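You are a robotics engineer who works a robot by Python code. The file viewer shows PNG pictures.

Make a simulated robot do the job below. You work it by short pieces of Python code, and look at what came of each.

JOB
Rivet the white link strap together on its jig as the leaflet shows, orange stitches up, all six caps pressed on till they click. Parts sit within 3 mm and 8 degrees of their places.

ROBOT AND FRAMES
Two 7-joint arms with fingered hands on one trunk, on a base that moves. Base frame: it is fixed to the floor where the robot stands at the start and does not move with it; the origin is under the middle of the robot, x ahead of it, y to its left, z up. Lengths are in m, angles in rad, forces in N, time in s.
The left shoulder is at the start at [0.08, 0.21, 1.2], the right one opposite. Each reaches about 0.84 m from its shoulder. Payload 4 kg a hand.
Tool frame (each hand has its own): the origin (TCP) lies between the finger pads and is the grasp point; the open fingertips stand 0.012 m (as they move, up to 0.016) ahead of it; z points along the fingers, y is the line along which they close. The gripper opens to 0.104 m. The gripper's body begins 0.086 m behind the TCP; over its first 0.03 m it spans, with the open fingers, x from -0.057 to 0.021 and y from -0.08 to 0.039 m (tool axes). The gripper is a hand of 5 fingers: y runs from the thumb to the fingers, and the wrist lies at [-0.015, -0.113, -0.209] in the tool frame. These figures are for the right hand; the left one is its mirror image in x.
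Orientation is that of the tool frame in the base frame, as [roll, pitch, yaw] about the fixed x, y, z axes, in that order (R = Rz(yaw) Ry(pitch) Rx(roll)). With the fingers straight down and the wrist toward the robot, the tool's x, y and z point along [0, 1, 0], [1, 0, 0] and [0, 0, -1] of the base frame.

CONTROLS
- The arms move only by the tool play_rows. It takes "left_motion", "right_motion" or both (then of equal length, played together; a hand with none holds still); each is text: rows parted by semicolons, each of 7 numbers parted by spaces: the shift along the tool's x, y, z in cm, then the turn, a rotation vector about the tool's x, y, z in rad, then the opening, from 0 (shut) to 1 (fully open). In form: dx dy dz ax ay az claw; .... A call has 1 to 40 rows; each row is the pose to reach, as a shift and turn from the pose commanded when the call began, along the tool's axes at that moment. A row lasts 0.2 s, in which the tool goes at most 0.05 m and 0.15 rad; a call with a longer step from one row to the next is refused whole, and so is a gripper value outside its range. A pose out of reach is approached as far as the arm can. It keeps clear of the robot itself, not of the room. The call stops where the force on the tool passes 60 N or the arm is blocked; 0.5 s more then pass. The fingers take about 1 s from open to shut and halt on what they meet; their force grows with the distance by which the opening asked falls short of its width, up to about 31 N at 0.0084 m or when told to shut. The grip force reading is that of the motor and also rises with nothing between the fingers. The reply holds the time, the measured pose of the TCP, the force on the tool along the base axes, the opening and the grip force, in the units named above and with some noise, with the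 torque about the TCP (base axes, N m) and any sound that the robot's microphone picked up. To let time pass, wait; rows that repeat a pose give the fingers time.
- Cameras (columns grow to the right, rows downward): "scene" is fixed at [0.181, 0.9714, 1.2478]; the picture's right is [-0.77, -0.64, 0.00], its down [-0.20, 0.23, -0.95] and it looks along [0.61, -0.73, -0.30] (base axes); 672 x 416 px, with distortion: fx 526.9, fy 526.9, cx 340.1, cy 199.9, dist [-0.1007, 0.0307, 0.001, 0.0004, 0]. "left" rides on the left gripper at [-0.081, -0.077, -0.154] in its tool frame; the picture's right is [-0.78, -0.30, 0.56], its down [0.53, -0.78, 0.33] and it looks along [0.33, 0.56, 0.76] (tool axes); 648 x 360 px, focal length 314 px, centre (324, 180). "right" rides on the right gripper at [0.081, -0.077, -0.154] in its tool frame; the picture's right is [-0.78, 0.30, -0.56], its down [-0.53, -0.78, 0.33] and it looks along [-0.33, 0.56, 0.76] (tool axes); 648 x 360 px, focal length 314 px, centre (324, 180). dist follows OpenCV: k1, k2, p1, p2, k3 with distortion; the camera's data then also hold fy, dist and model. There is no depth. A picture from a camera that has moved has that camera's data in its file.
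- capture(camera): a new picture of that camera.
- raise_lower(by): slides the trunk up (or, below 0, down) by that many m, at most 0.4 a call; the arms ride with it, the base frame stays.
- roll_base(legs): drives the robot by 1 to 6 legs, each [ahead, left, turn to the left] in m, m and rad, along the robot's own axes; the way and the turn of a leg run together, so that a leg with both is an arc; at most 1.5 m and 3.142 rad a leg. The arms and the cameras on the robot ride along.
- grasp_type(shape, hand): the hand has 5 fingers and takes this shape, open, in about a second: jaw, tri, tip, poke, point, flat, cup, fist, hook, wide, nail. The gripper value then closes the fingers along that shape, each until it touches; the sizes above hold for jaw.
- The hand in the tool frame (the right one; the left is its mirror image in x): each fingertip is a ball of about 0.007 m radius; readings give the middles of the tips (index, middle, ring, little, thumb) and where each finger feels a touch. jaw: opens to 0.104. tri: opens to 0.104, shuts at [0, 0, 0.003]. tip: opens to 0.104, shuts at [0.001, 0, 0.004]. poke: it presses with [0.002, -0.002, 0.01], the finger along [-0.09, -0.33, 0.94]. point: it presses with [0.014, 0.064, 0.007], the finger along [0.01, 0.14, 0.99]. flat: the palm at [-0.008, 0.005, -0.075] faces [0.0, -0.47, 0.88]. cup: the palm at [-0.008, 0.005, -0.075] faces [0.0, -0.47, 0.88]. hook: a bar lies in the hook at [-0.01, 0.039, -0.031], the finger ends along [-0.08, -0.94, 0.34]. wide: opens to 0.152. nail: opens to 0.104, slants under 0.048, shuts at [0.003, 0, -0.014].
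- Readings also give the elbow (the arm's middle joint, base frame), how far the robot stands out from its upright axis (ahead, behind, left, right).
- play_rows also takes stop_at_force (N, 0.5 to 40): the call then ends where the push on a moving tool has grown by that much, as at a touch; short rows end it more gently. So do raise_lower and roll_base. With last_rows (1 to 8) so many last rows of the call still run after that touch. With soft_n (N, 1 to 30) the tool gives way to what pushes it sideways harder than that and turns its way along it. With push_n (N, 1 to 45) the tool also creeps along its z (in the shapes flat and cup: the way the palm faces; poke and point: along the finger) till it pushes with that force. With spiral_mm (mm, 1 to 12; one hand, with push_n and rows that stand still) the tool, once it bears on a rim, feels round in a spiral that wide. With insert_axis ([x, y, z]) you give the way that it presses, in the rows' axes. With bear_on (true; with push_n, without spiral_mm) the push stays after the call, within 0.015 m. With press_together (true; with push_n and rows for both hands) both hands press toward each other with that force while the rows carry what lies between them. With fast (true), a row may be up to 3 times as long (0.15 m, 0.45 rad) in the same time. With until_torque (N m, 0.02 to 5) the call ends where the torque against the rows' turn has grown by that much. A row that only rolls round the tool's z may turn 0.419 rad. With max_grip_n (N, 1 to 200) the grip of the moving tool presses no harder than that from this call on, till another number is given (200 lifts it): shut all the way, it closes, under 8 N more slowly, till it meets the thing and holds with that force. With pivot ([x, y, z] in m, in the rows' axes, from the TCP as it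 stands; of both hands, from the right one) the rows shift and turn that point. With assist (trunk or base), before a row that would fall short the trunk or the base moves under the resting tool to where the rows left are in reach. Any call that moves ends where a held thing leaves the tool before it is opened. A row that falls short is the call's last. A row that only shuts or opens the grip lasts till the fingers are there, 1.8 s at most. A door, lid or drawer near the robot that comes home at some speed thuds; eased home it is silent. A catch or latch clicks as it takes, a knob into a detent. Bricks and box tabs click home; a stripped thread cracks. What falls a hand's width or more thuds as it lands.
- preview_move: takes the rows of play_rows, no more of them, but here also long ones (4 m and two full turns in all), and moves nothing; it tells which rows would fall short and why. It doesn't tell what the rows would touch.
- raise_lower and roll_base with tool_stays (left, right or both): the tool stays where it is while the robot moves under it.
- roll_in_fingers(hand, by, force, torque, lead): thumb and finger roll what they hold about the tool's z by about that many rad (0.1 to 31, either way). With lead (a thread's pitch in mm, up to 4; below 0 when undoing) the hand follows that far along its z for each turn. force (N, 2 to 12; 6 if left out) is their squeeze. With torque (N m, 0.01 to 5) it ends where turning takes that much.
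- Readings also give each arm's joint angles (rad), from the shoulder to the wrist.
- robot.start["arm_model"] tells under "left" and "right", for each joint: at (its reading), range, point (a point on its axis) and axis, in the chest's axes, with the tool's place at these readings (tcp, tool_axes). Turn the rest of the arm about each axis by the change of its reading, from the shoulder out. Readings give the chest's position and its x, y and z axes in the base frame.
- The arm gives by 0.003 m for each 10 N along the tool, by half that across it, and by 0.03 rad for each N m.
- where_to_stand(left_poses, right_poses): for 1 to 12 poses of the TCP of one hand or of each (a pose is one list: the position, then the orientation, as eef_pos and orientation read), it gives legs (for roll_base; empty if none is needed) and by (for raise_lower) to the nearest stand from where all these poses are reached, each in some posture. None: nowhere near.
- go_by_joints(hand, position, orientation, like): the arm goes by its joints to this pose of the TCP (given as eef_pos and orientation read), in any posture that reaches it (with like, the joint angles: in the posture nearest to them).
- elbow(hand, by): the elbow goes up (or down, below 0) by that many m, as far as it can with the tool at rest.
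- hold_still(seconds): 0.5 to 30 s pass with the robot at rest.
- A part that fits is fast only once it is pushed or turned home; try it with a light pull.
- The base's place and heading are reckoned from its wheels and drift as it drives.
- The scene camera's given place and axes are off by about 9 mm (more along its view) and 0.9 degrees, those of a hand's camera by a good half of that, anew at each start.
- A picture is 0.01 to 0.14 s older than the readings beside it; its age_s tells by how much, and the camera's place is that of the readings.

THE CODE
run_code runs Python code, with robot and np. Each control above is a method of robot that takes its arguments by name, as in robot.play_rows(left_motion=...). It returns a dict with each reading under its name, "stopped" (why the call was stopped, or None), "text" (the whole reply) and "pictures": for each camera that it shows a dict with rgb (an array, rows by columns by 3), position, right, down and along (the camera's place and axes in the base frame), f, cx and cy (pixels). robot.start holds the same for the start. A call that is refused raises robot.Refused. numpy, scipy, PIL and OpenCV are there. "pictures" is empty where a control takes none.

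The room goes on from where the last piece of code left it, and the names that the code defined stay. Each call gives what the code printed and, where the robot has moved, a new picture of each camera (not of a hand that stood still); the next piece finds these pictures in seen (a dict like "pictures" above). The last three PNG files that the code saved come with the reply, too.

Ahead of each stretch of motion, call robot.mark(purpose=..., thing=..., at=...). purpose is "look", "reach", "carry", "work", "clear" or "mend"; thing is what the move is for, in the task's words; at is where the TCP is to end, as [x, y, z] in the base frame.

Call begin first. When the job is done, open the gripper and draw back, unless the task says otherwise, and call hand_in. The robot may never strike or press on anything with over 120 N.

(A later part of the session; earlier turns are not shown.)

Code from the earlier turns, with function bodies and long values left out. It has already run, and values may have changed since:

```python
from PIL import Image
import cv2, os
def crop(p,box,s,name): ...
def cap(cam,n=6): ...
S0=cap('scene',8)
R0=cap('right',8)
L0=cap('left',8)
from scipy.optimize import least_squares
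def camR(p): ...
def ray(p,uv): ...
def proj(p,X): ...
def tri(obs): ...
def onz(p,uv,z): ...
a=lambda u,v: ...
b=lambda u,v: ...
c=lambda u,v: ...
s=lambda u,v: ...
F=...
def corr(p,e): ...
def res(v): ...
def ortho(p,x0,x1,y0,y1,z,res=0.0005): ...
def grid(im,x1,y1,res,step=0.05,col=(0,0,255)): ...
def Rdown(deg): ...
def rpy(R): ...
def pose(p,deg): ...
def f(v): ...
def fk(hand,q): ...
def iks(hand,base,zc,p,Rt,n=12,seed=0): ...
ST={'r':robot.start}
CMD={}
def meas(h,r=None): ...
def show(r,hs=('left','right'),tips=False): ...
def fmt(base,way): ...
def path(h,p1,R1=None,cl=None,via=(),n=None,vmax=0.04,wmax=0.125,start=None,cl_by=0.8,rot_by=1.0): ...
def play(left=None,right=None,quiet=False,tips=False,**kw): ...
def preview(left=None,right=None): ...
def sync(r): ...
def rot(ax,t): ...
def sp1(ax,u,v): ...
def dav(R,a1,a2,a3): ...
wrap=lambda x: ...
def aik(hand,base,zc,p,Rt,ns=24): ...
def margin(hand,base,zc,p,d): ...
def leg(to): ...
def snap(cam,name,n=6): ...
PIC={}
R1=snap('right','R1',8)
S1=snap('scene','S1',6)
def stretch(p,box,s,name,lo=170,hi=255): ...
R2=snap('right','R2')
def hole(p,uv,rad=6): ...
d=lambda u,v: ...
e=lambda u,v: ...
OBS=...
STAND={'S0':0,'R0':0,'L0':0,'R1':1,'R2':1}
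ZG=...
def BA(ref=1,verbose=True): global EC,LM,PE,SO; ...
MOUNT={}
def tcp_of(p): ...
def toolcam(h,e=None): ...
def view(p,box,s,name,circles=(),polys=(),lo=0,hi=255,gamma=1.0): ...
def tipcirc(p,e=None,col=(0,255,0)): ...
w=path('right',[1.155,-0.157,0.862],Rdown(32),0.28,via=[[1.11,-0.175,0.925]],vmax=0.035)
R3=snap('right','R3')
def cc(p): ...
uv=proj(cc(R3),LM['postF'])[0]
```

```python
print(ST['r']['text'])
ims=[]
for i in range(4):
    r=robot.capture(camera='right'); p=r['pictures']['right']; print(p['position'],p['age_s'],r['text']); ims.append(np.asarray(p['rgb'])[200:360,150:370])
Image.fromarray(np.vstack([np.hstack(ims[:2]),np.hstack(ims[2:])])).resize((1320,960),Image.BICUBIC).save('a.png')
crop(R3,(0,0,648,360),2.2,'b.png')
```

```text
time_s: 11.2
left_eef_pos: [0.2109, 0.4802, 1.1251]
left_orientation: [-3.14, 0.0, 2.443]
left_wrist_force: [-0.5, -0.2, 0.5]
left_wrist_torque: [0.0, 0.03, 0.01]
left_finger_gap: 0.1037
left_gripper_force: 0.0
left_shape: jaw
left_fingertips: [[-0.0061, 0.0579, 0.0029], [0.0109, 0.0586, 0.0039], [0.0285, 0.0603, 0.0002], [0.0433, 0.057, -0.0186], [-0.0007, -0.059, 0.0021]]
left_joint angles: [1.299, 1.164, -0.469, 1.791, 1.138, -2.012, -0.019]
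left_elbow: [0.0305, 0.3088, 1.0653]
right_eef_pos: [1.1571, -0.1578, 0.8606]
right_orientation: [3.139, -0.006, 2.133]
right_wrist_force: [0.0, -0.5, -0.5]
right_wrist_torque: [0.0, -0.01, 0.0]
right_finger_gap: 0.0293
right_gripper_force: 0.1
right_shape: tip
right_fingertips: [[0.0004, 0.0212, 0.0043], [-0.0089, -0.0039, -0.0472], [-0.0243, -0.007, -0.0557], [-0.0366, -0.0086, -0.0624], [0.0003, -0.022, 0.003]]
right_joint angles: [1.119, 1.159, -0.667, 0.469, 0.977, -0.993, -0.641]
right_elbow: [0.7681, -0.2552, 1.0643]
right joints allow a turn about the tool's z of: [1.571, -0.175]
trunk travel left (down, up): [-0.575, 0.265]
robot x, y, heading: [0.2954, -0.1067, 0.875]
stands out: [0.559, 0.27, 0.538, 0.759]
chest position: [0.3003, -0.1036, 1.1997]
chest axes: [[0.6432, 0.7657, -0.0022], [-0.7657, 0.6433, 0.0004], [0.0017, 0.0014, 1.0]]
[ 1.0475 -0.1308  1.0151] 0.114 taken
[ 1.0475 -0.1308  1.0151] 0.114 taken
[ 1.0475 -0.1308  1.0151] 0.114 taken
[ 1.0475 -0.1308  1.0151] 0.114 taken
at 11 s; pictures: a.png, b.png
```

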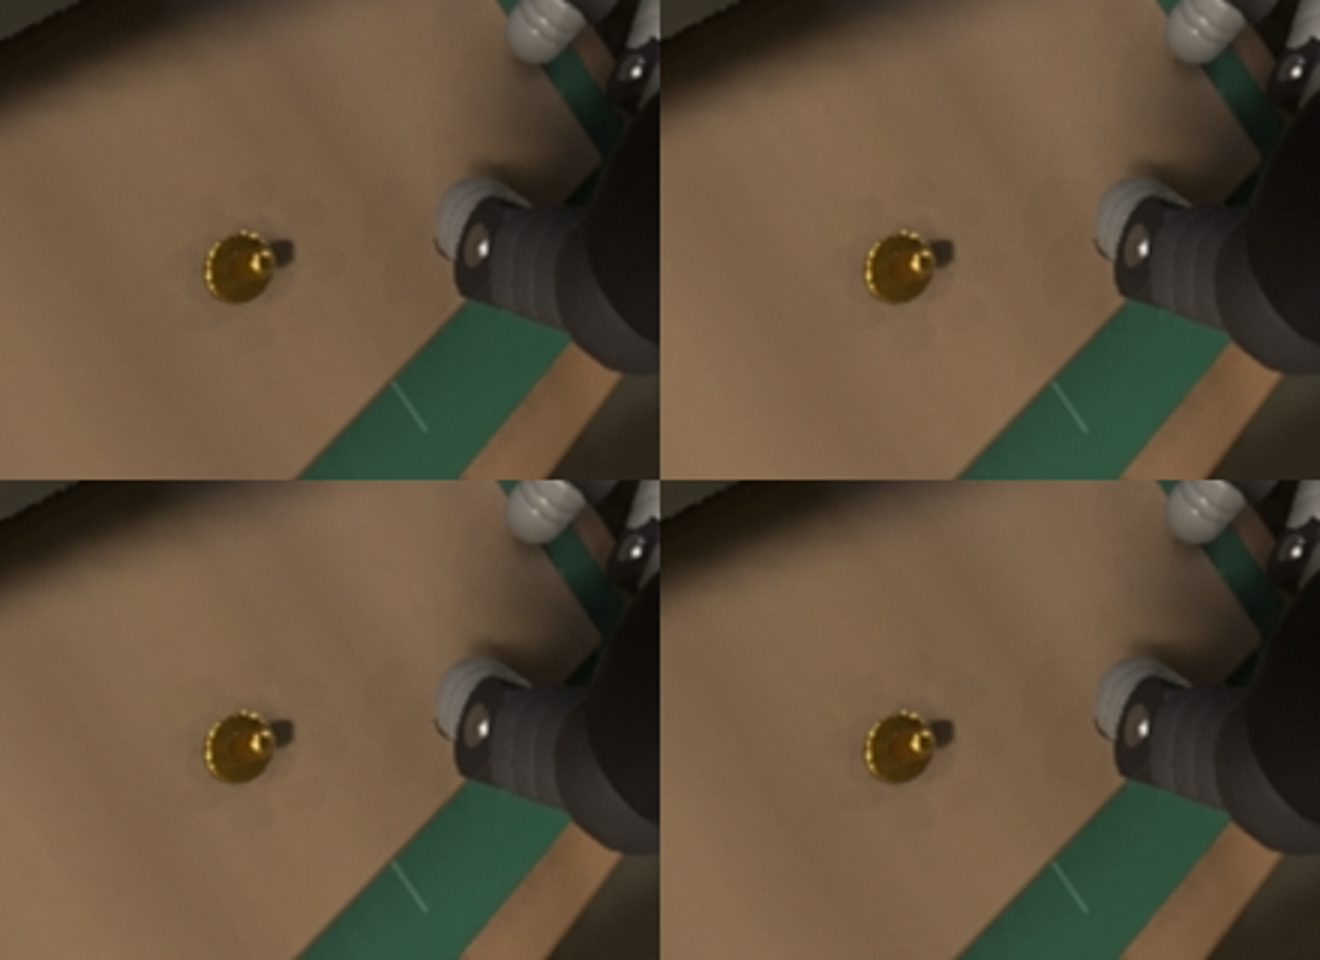

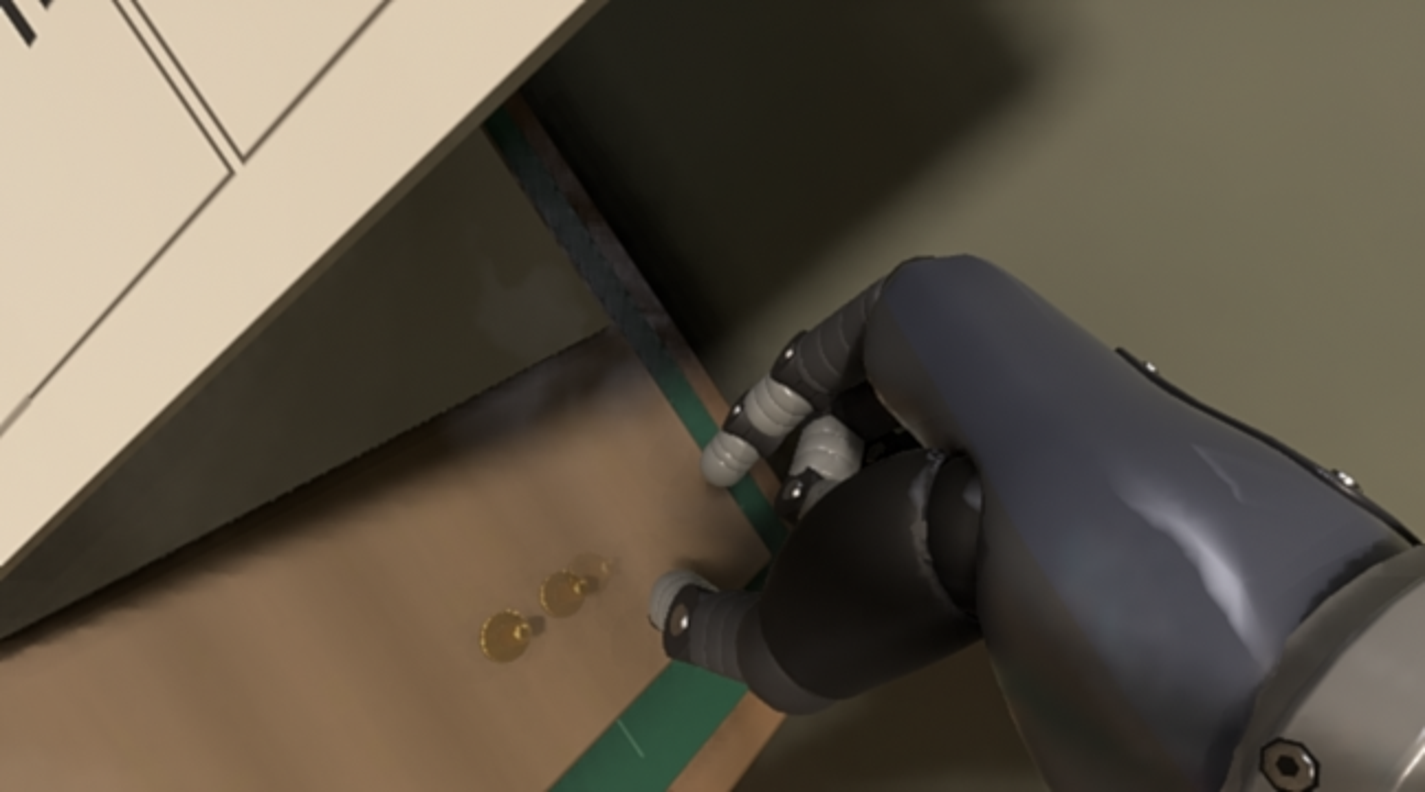

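```python
R3=snap('right','R3')
def circ3(c,rad,n=40):
    t=np.linspace(0,2*np.pi,n); return np.array(c)+rad*np.c_[np.cos(t),np.sin(t),0*t]
q=cc(R3); X=onz(q,(229.3,288.6),0.8112); print(X, X-LM['postF'])
def postov(q,X,rf=0.007,rp=0.0025,hp=0.013):
    return [(proj(q,circ3(X,rf)),(0,255,0)),(proj(q,circ3(X+[0,0,hp],rp)),(255,0,0)),(proj(q,np.array([X,X+[0,0,hp]])),(255,0,0))]
view(R3,(205,268,260,310),22,'a.png',polys=postov(q,X),gamma=0.6)
view(R3,(205,268,260,310),22,'b.png',gamma=0.6)
view(S0,(335,316,356,338),40,'c.png')
```

```text
[ 1.1105 -0.1557  0.8112] [-0.0478  0.0002  0.    ]
at 11 s; pictures: a.png, b.png, c.png
```

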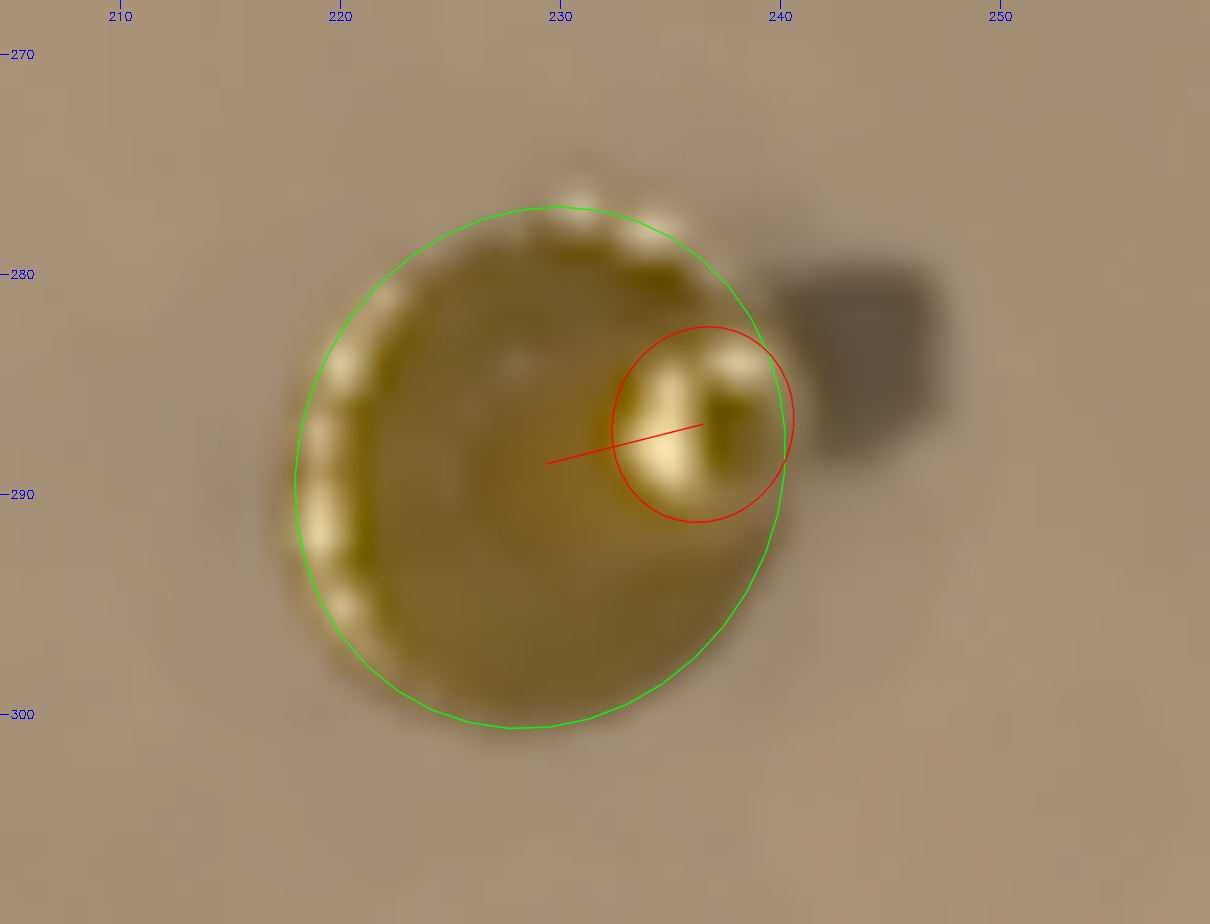

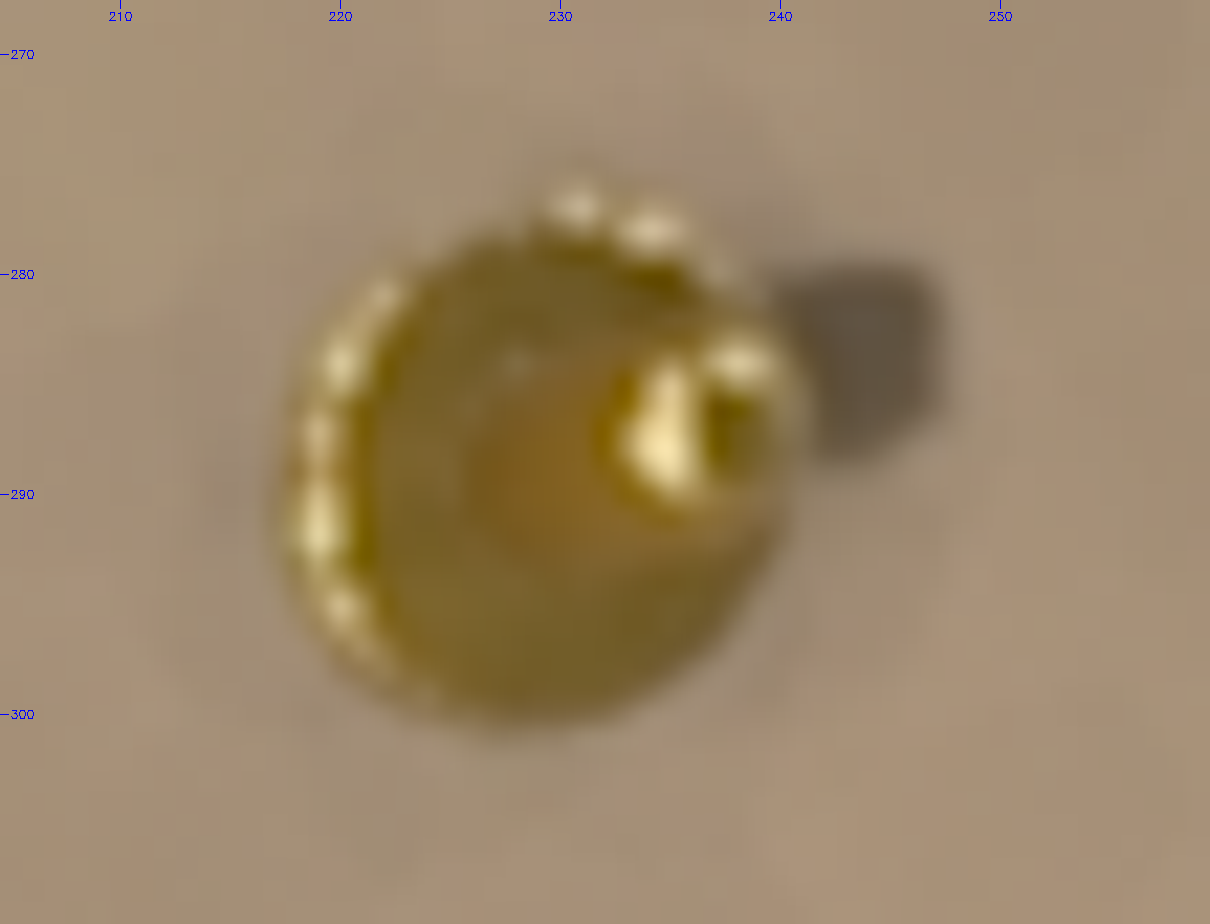

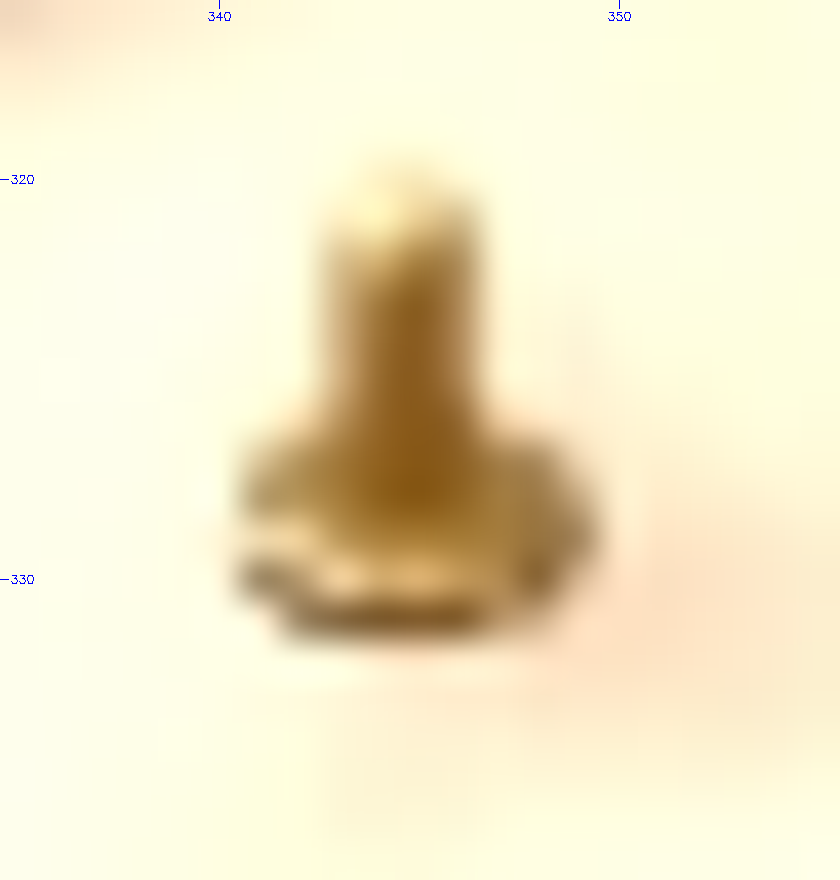

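```python
def recenter(h,p):
    """take the camera's own place as the better estimate of where the tool is"""
    CMD[h]=tcp_of(p)
robot.mark(purpose='reach',thing='rivet post (far right)',at=[1.1105,-0.1557,0.825])
print(CMD['right'][0],tcp_of(R3)[0]); recenter('right',R3)
w=path('right',[1.1105,-0.1557,0.828],Rdown(32),0.22,via=[[1.1105,-0.1557,0.863],[1.1105,-0.1557,0.86]],n=6)
r=play(right=w,tips=True)
R4=snap('right','R4'); STAND['R4']=1; print(tcp_of(R4)[0])
q=cc(R4); view(R4,(270,195,360,290),11,'a.png',tipcirc(R4),postov(q,X),gamma=0.7)
```

```text
[ 1.155 -0.157  0.862] [ 1.1561 -0.1576  0.8612]
t 12.9 stopped None {}
  right [ 1.11   -0.1568  0.8281] dir 32.04 z [-0.006 -0.003 -1.   ] F [-0.1, 0.3, 0.0] gap 0.0223 g 0.0 q [ 1.25  0.96 -0.76  0.78  0.91 -1.01 -0.52] el [0.7248, -0.2803, 1.0157]
    [[0.0002, 0.0189, 0.0035], [-0.0089, -0.0039, -0.0472], [-0.0243, -0.007, -0.0557], [-0.0366, -0.0086, -0.0624], [0.0002, -0.0191, 0.0034]]
[ 1.1118 -0.1564  0.8287]
at 13 s; pictures: scene, right, a.png
```

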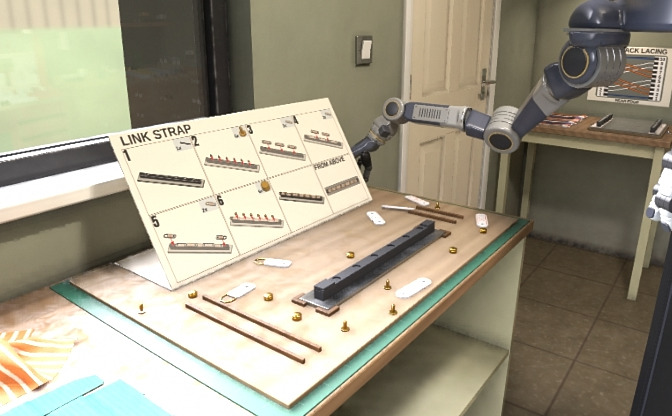

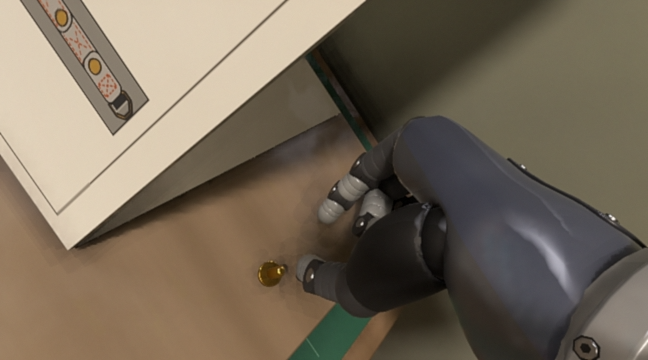

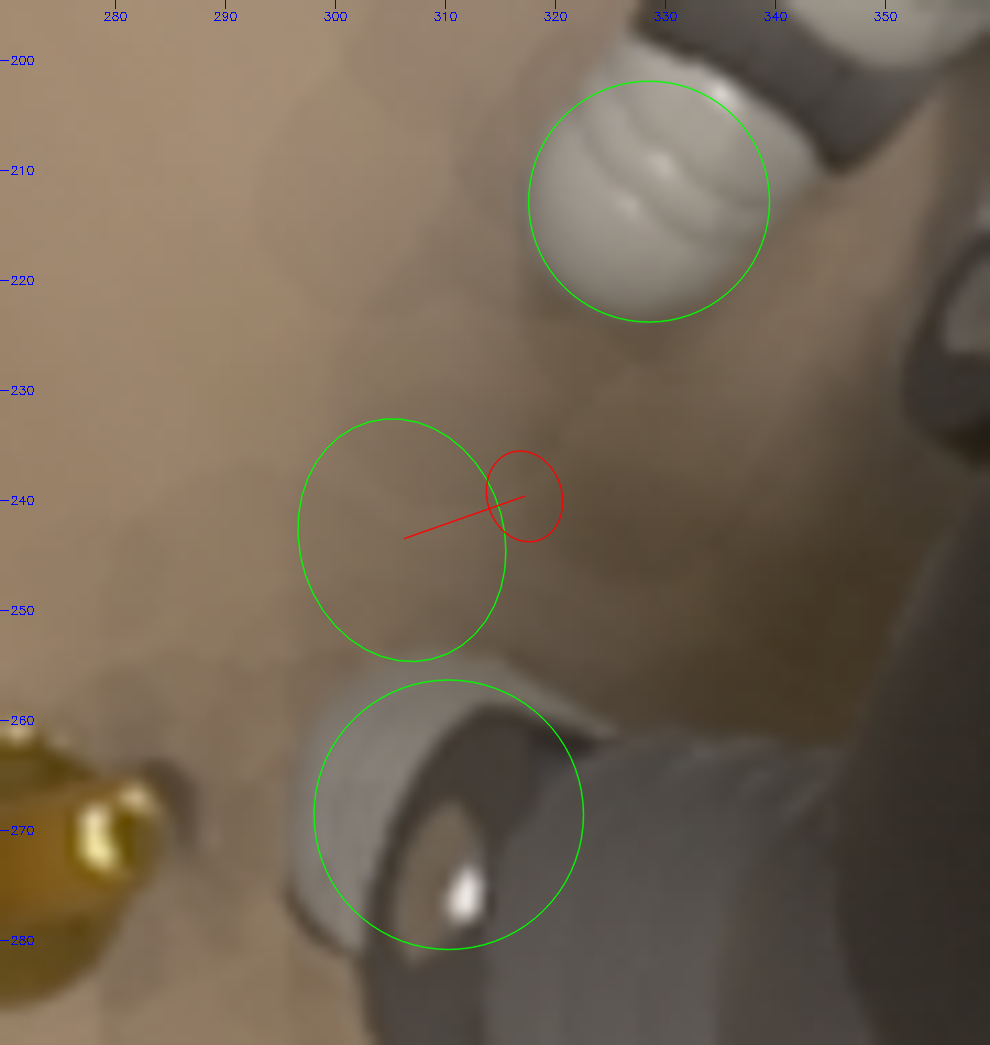

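```python
def gold(p,uv,rad=18):
    im=np.asarray(p['rgb'],float); x0,y0=int(uv[0]),int(uv[1]); ys,xs=np.mgrid[y0-rad:y0+rad+1,x0-rad:x0+rad+1]; s_=im[ys,xs]
    m=(s_[...,2]/(s_[...,0]+1))<0.35; return np.array([xs[m].mean(),ys[m].mean()]),m.sum()
print(gold(R4,(269,273)),onz(cc(R4),(269.5,273.5),0.8112))
r=robot.hold_still(seconds=1.0); ST['r']=r; show(r,['right'])
R5=snap('right','R5'); STAND['R5']=1; print(tcp_of(R5)[0],gold(R5,(269,273)))
view(R5,(235,240,330,305),13,'a.png',gamma=0.6)
```

```text
(array([269.9548, 273.7398]), np.int64(442)) [ 1.0792 -0.157   0.8112]
t 13.9 stopped None {}
  right [ 1.1097 -0.1574  0.8286] dir 32.04 z [-0.005 -0.002 -1.   ] F [0.0, -0.5, -0.3] gap 0.0215 g 0.0 q [ 1.26  0.96 -0.76  0.79  0.9  -1.01 -0.52] el [0.7248, -0.2803, 1.0157]
[ 1.1114 -0.1569  0.8286] (array([269.6667, 272.7162]), np.int64(444))
at 14 s; pictures: scene, a.png
```

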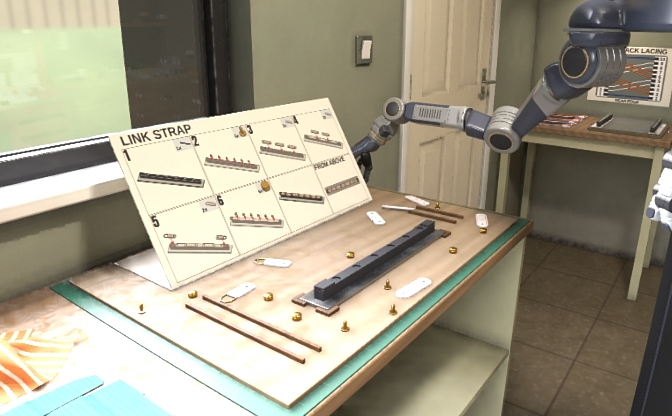

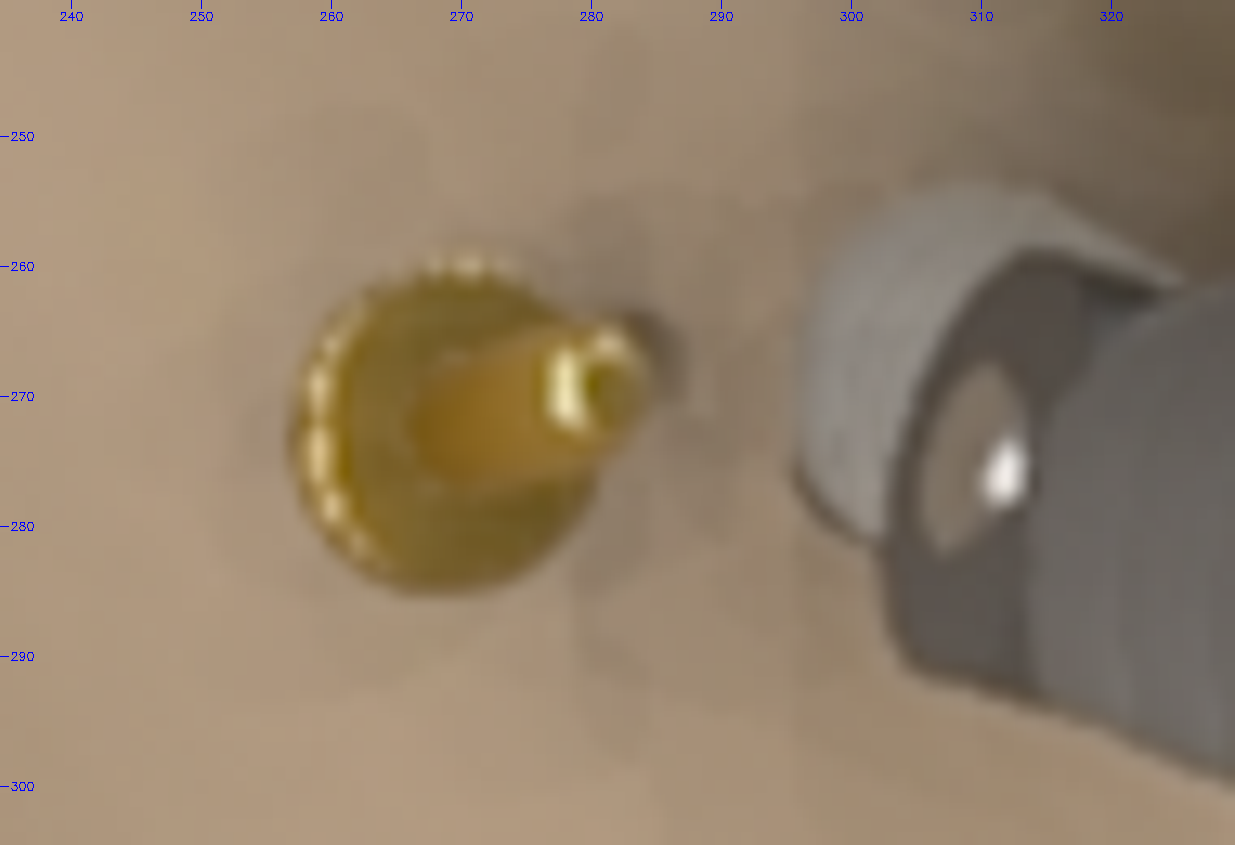

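```python
X=onz(cc(R5),(268.7,272.6),0.8112); print(X)
recenter('right',R5); p0=CMD['right'][0]; Rt=Rdown(32); yt=Rt[:,1]; xt=Rt[:,0]
robot.mark(purpose='mend',thing='rivet post (far right), which shifted',at=[float(X[0]),float(X[1]),0.826])
w=path('right',[X[0],X[1],0.8275],Rt,0.22,via=[p0-0.028*yt+[0,0,0.012],p0-0.030*yt+0.002*xt+[0,0,0.01]],n=6)
r=play(right=w,tips=True)
R6=snap('right','R6'); STAND['R6']=1; print(tcp_of(R6)[0])
q=cc(R6); view(R6,(280,200,350,285),12,'a.png',tipcirc(R6),postov(q,X,rp=0.003),gamma=0.7)
```

```text
[ 1.0786 -0.1569  0.8112]
t 15.3 stopped None {}
  right [ 1.0782 -0.1554  0.8283] dir 31.70 z [ 0.001 -0.001 -1.   ] F [0.1, 0.0, -0.2] gap 0.0215 g 0.1 q [ 1.35  0.86 -0.79  1.    0.83 -1.07 -0.44] el [0.6981, -0.294, 0.9919]
    [[-0.0007, 0.0175, 0.0047], [-0.0089, -0.0039, -0.0472], [-0.0243, -0.007, -0.0557], [-0.0366, -0.0086, -0.0624], [0.0002, -0.0191, 0.0034]]
[ 1.08   -0.1561  0.8275]
at 15 s; pictures: scene, right, a.png
```

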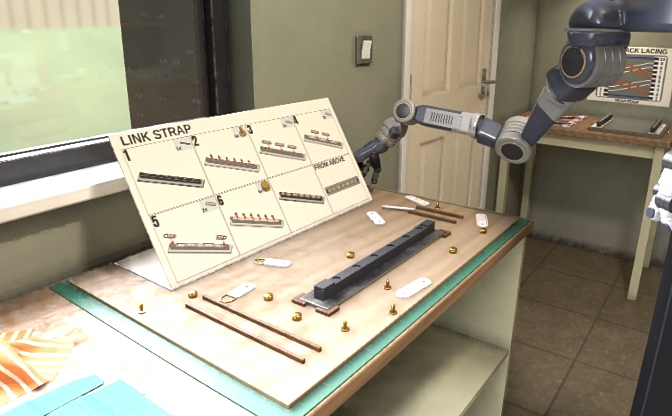

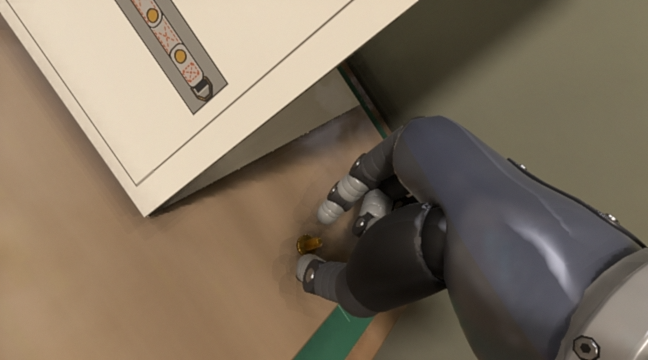

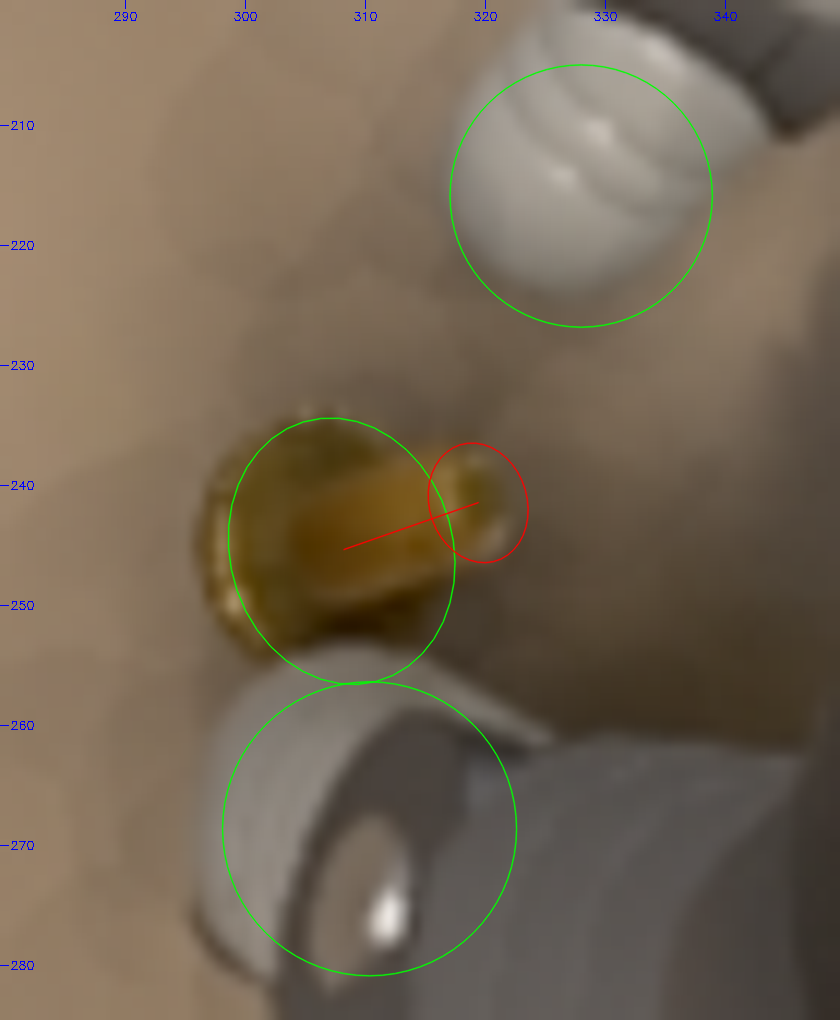

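```python
robot.mark(purpose='reach',thing='rivet post (far right)',at=[1.0786,-0.1565,0.822])
p0,Rt=CMD['right']
w=[(p0+[0,0,-0.001*k],Rt,0.22) for k in range(1,15)]
r=play(right=w,tips=True,stop_at_force=1.5); print(r['text'][:300]); print([l for l in r['text'].split('\n') if 'touch' in l or 'feel' in l])
R7=snap('right','R7'); STAND['R7']=1; print(tcp_of(R7)[0])
q=cc(R7); view(R7,(280,200,350,285),12,'a.png',tipcirc(R7),postov(q,X,rp=0.003),gamma=0.7)
```

```text
t 16.9 stopped stopped in row 5 (right hand): the force on the tool changed by as much as was asked; the commanded pose now lies on the row's line, as far along as the tool got {}
  right [ 1.0789 -0.156   0.8251] dir 31.70 z [ 0.001 -0.001 -1.   ] F [-0.2, -0.8, -0.3] gap 0.0215 g 0.1 q [ 1.34  0.86 -0.79  0.99  0.83 -1.06 -0.44] el [0.697, -0.2891, 0.993]
    [[-0.0007, 0.0175, 0.0047], [-0.0089, -0.0039, -0.0472], [-0.0243, -0.007, -0.0557], [-0.0366, -0.0086, -0.0624], [0.0002, -0.0191, 0.0034]]
time_s: 16.9
left_eef_pos: [0.2107, 0.4804, 1.125]
left_orientation: [-3.14, 0.002, 2.443]
left_wrist_force: [0.5, 0.2, -0.4]
left_wrist_torque: [-0.01, -0.02, 0.0]
left_finger_gap: 0.1037
left_gripper_force: 0.2
left_shape: jaw
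left_fingertips: [[-0.0061, 0.0579, 0.0029], [0.0109, 0.0586, 0.0039], 
[]
[ 1.0792 -0.1564  0.8241]
at 17 s; pictures: scene, right, a.png
```

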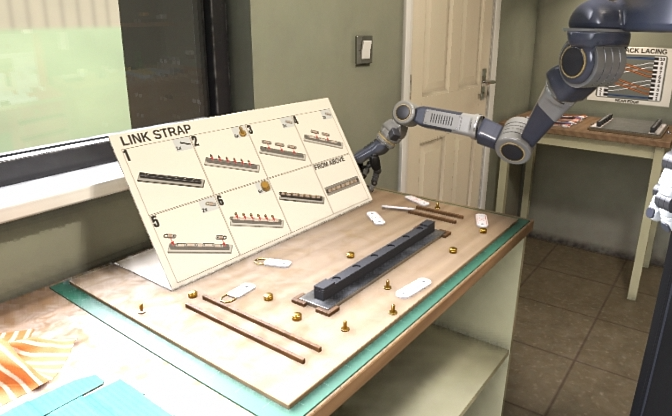

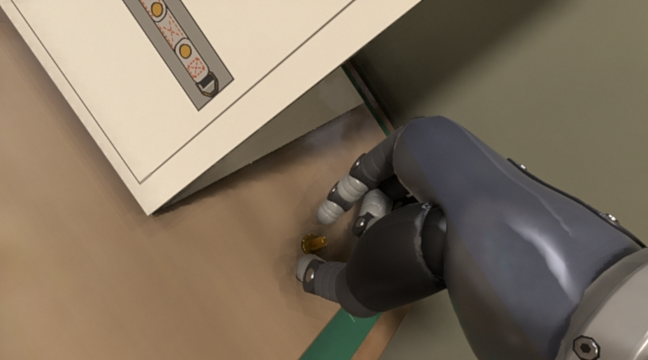

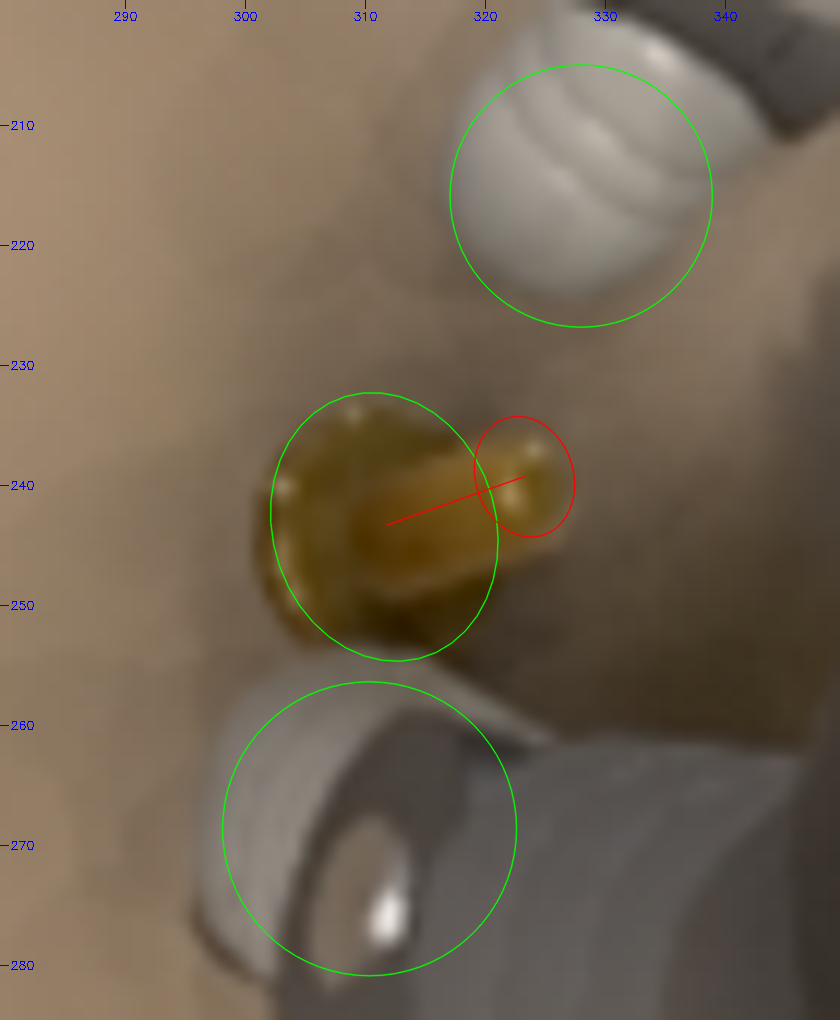

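```python
p0,Rt=CMD['right']
w=[(p0+[0,0,-0.001*k],Rt,0.22) for k in range(1,11)]
r=play(right=w,tips=True,stop_at_force=3); print([l for l in r['text'].split('\n') if l.startswith('right') or 'touch' in l][-14:])
R8=snap('right','R8'); STAND['R8']=1; print(tcp_of(R8)[0])
q=cc(R8); view(R8,(280,200,350,285),12,'a.png',tipcirc(R8),postov(q,X,rp=0.003),gamma=0.7)
```

```text
t 18.1 stopped stopped in row 4 (right hand): the force on the tool changed by as much as was asked; the commanded pose now lies on the row's line, as far along as the tool got {'right_touch': [[0.0028, 0.0198, 0.0115], None, None, None, [0.0032, -0.023, 0.012]]}
  right [ 1.0791 -0.1562  0.8247] dir 31.70 z [ 0.003  0.001 -1.   ] F [-1.0, -0.1, 0.6] gap 0.0229 g 0.0 q [ 1.34  0.85 -0.78  0.99  0.83 -1.06 -0.45] el [0.697, -0.2891, 0.993]
    [[-0.0007, 0.0175, 0.0047], [-0.0089, -0.0039, -0.0472], [-0.0243, -0.007, -0.0557], [-0.0366, -0.0086, -0.0624], [0.0003, -0.0202, 0.0034]]
['right_eef_pos: [1.0791, -0.1562, 0.8247]', 'right_orientation: [3.139, 0.001, 2.124]', 'right_wrist_force: [-1.0, -0.1, 0.6]', 'right_wrist_torque: [0.0, 0.01, -0.05]', 'right_finger_gap: 0.0229', 'right_gripper_force: 0.0', 'right_shape: tip', 'right_fingertips: [[-0.0007, 0.0175, 0.0047], [-0.0089, -0.0039, -0.0472], [-0.0243, -0.007, -0.0557], [-0.0366, -0.0086, -0.0624], [0.0003, -0.0202, 0.0034]]', 'right_touch: [[0.0028, 0.0198, 0.0115], -, -, -, [0.0032, -0.023, 0.012]]', 'right_joint angles: [1.342, 0.853, -0.785, 0.99, 0.829, -1.059, -0.447]', 'right_elbow: [0.697, -0.2891, 0.993]', "right joints allow a turn about the tool's z of: [2.094, -0.873]"]
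[ 1.0793 -0.1565  0.8238]
at 18 s; pictures: scene, a.png
```

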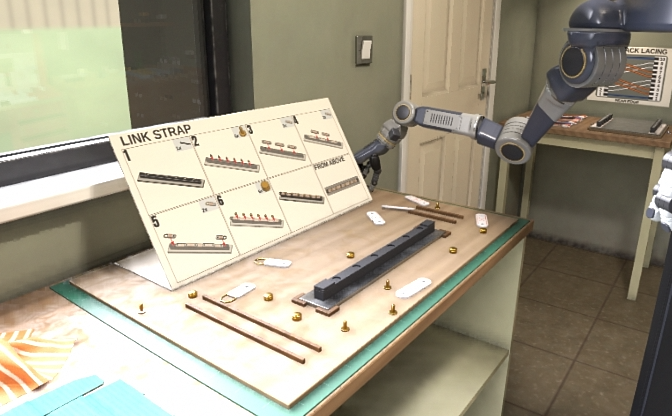

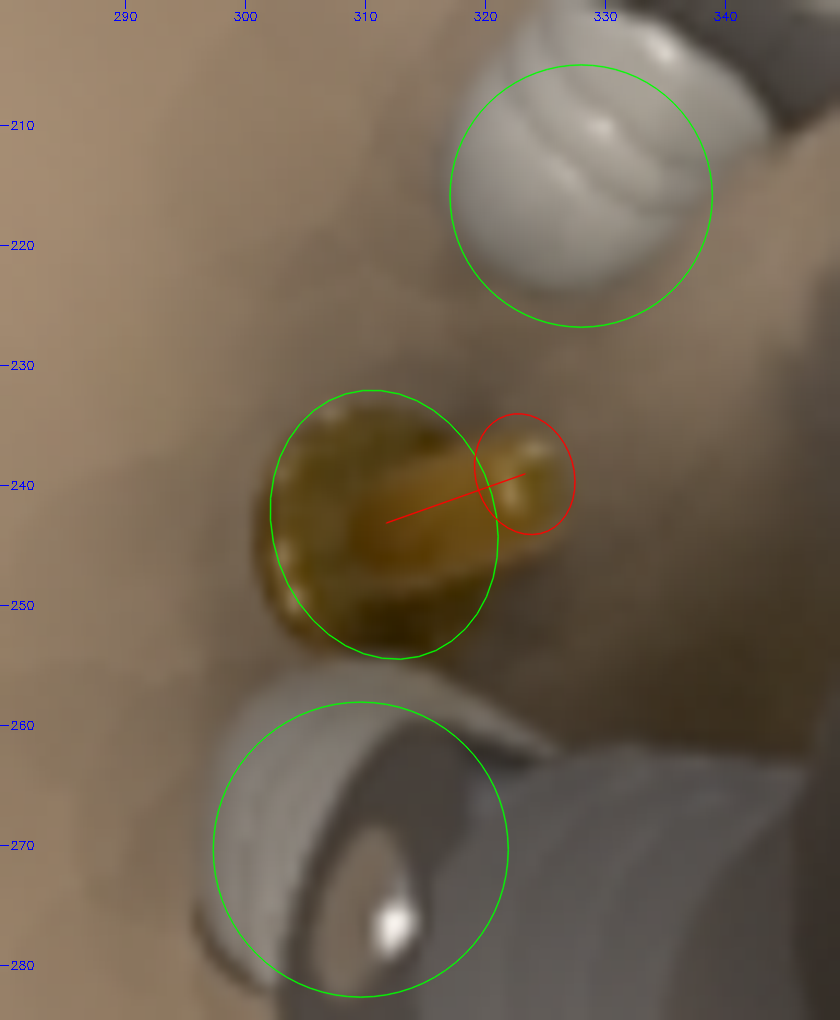

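```python
ZT=0.8123
def intool(h,uv,zt):
    return onz(toolcam(h),uv,zt)
Xt=intool('right',(311.3,244.0),0.0108); print(Xt, intool('right',(323.6,240.3),0.012-0.0155))
p0,Rt=CMD['right']=tcp_of(R8); Rt2=Rdown(32)
tgt=p0+Rt@np.array([Xt[0],Xt[1],0]); tgt[2]=p0[2]+0.0032
robot.mark(purpose='reach',thing='rivet post (far right)',at=[float(v) for v in tgt])
w=[((p0+tgt)/2+[0,0,0.0008],Rt,0.19),(tgt,Rt,0.16),(tgt,Rt,0.0)]
r=play(right=w,tips=True,max_grip_n=6)
R9=snap('right','R9'); STAND['R9']=1; print(tcp_of(R9)[0])
view(R9,(280,200,350,285),12,'a.png',tipcirc(R9),gamma=0.7)
```

```text
[ 0.001  -0.0023  0.0108] [ 0.0013 -0.003  -0.0035]
t 20.3 stopped None {}
  right [ 1.0749 -0.1565  0.8265] dir 31.70 z [ 0.001 -0.001 -1.   ] F [0.1, -0.3, 0.5] gap 0.0001 g 6.6 q [ 1.35  0.85 -0.79  1.01  0.82 -1.07 -0.44] el [0.6936, -0.2897, 0.9912]
    [[0.0023, 0.0054, 0.0047], [-0.0086, -0.0042, -0.0522], [-0.025, -0.0078, -0.0602], [-0.0365, -0.0082, -0.066], [0.0004, -0.0048, 0.0029]]
[ 1.0773 -0.1559  0.8271]
at 20 s; pictures: scene, right, a.png
```

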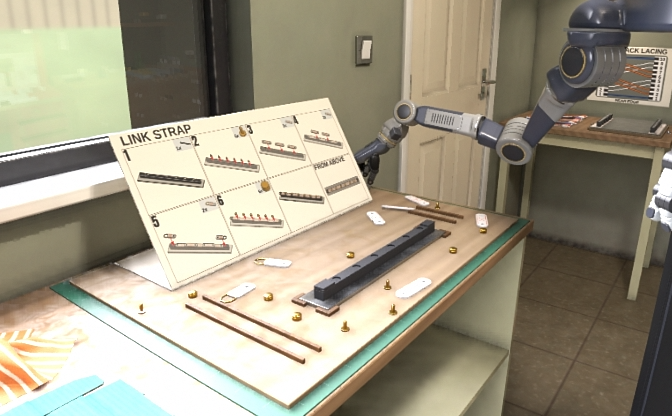

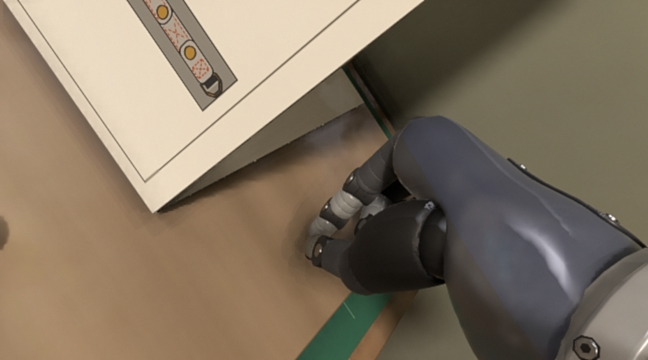

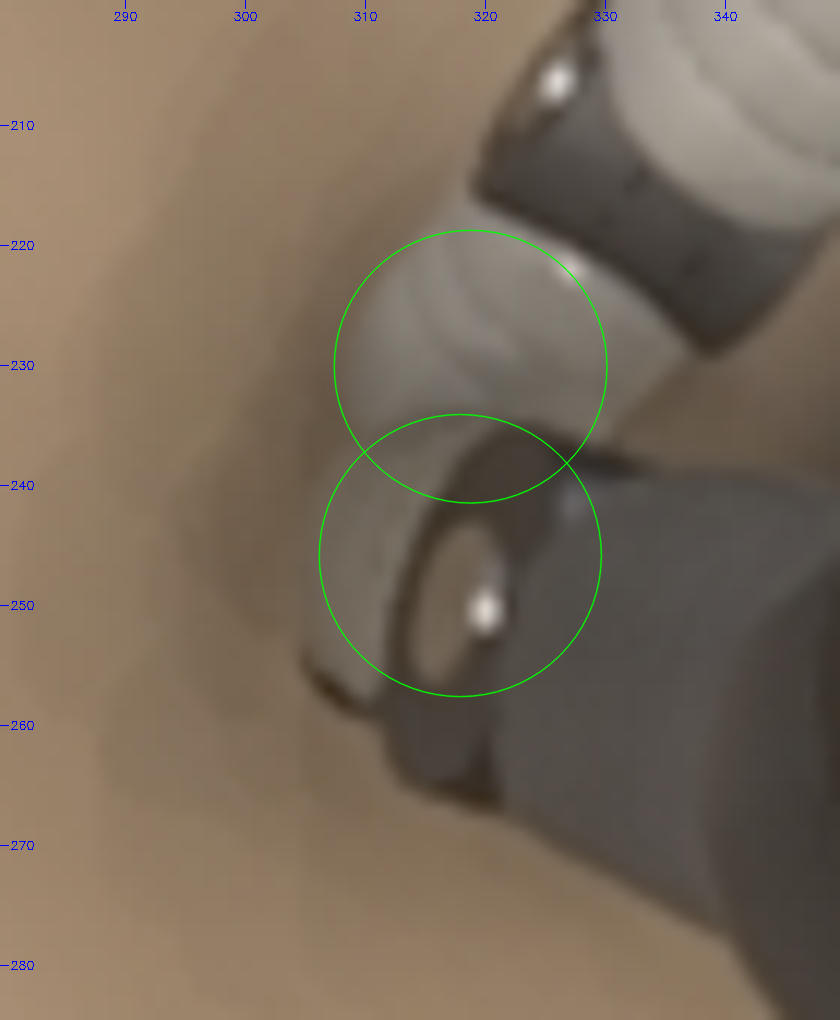

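```python
print(ST['r']['text'][-900:])
S2=snap('scene','S2',6)
view(S2,(330,150,540,280),6,'a.png'); view(S1,(330,150,540,280),6,'b.png')
view(R9,(0,150,200,330),5,'c.png',gamma=0.7)
print(onz(cc(R9),(0,232),ZT))
```

```text
4, -0.471, 1.791, 1.136, -2.012, -0.021]
left_elbow: [0.0305, 0.3088, 1.0653]
right_eef_pos: [1.0749, -0.1565, 0.8265]
right_orientation: [3.141, 0.001, 2.124]
right_wrist_force: [0.1, -0.3, 0.5]
right_wrist_torque: [-0.01, 0.03, -0.01]
right_finger_gap: 0.0001
right_gripper_force: 6.6
right_shape: tip
right_fingertips: [[0.0023, 0.0054, 0.0047], [-0.0086, -0.0042, -0.0522], [-0.025, -0.0078, -0.0602], [-0.0365, -0.0082, -0.066], [0.0004, -0.0048, 0.0029]]
right_joint angles: [1.351, 0.848, -0.787, 1.012, 0.822, -1.072, -0.44]
right_elbow: [0.6936, -0.2897, 0.9912]
right joints allow a turn about the tool's z of: [2.094, -0.873]
trunk travel left (down, up): [-0.575, 0.265]
robot x, y, heading: [0.2954, -0.1067, 0.875]
stands out: [0.504, 0.27, 0.538, 0.696]
chest position: [0.2999, -0.1029, 1.2005]
chest axes: [[0.6432, 0.7657, -0.0018], [-0.7657, 0.6432, 0.0002], [0.0013, 0.0013, 1.0]]
[ 0.9584 -0.0794  0.8123]
at 20 s; pictures: a.png, b.png, c.png
```

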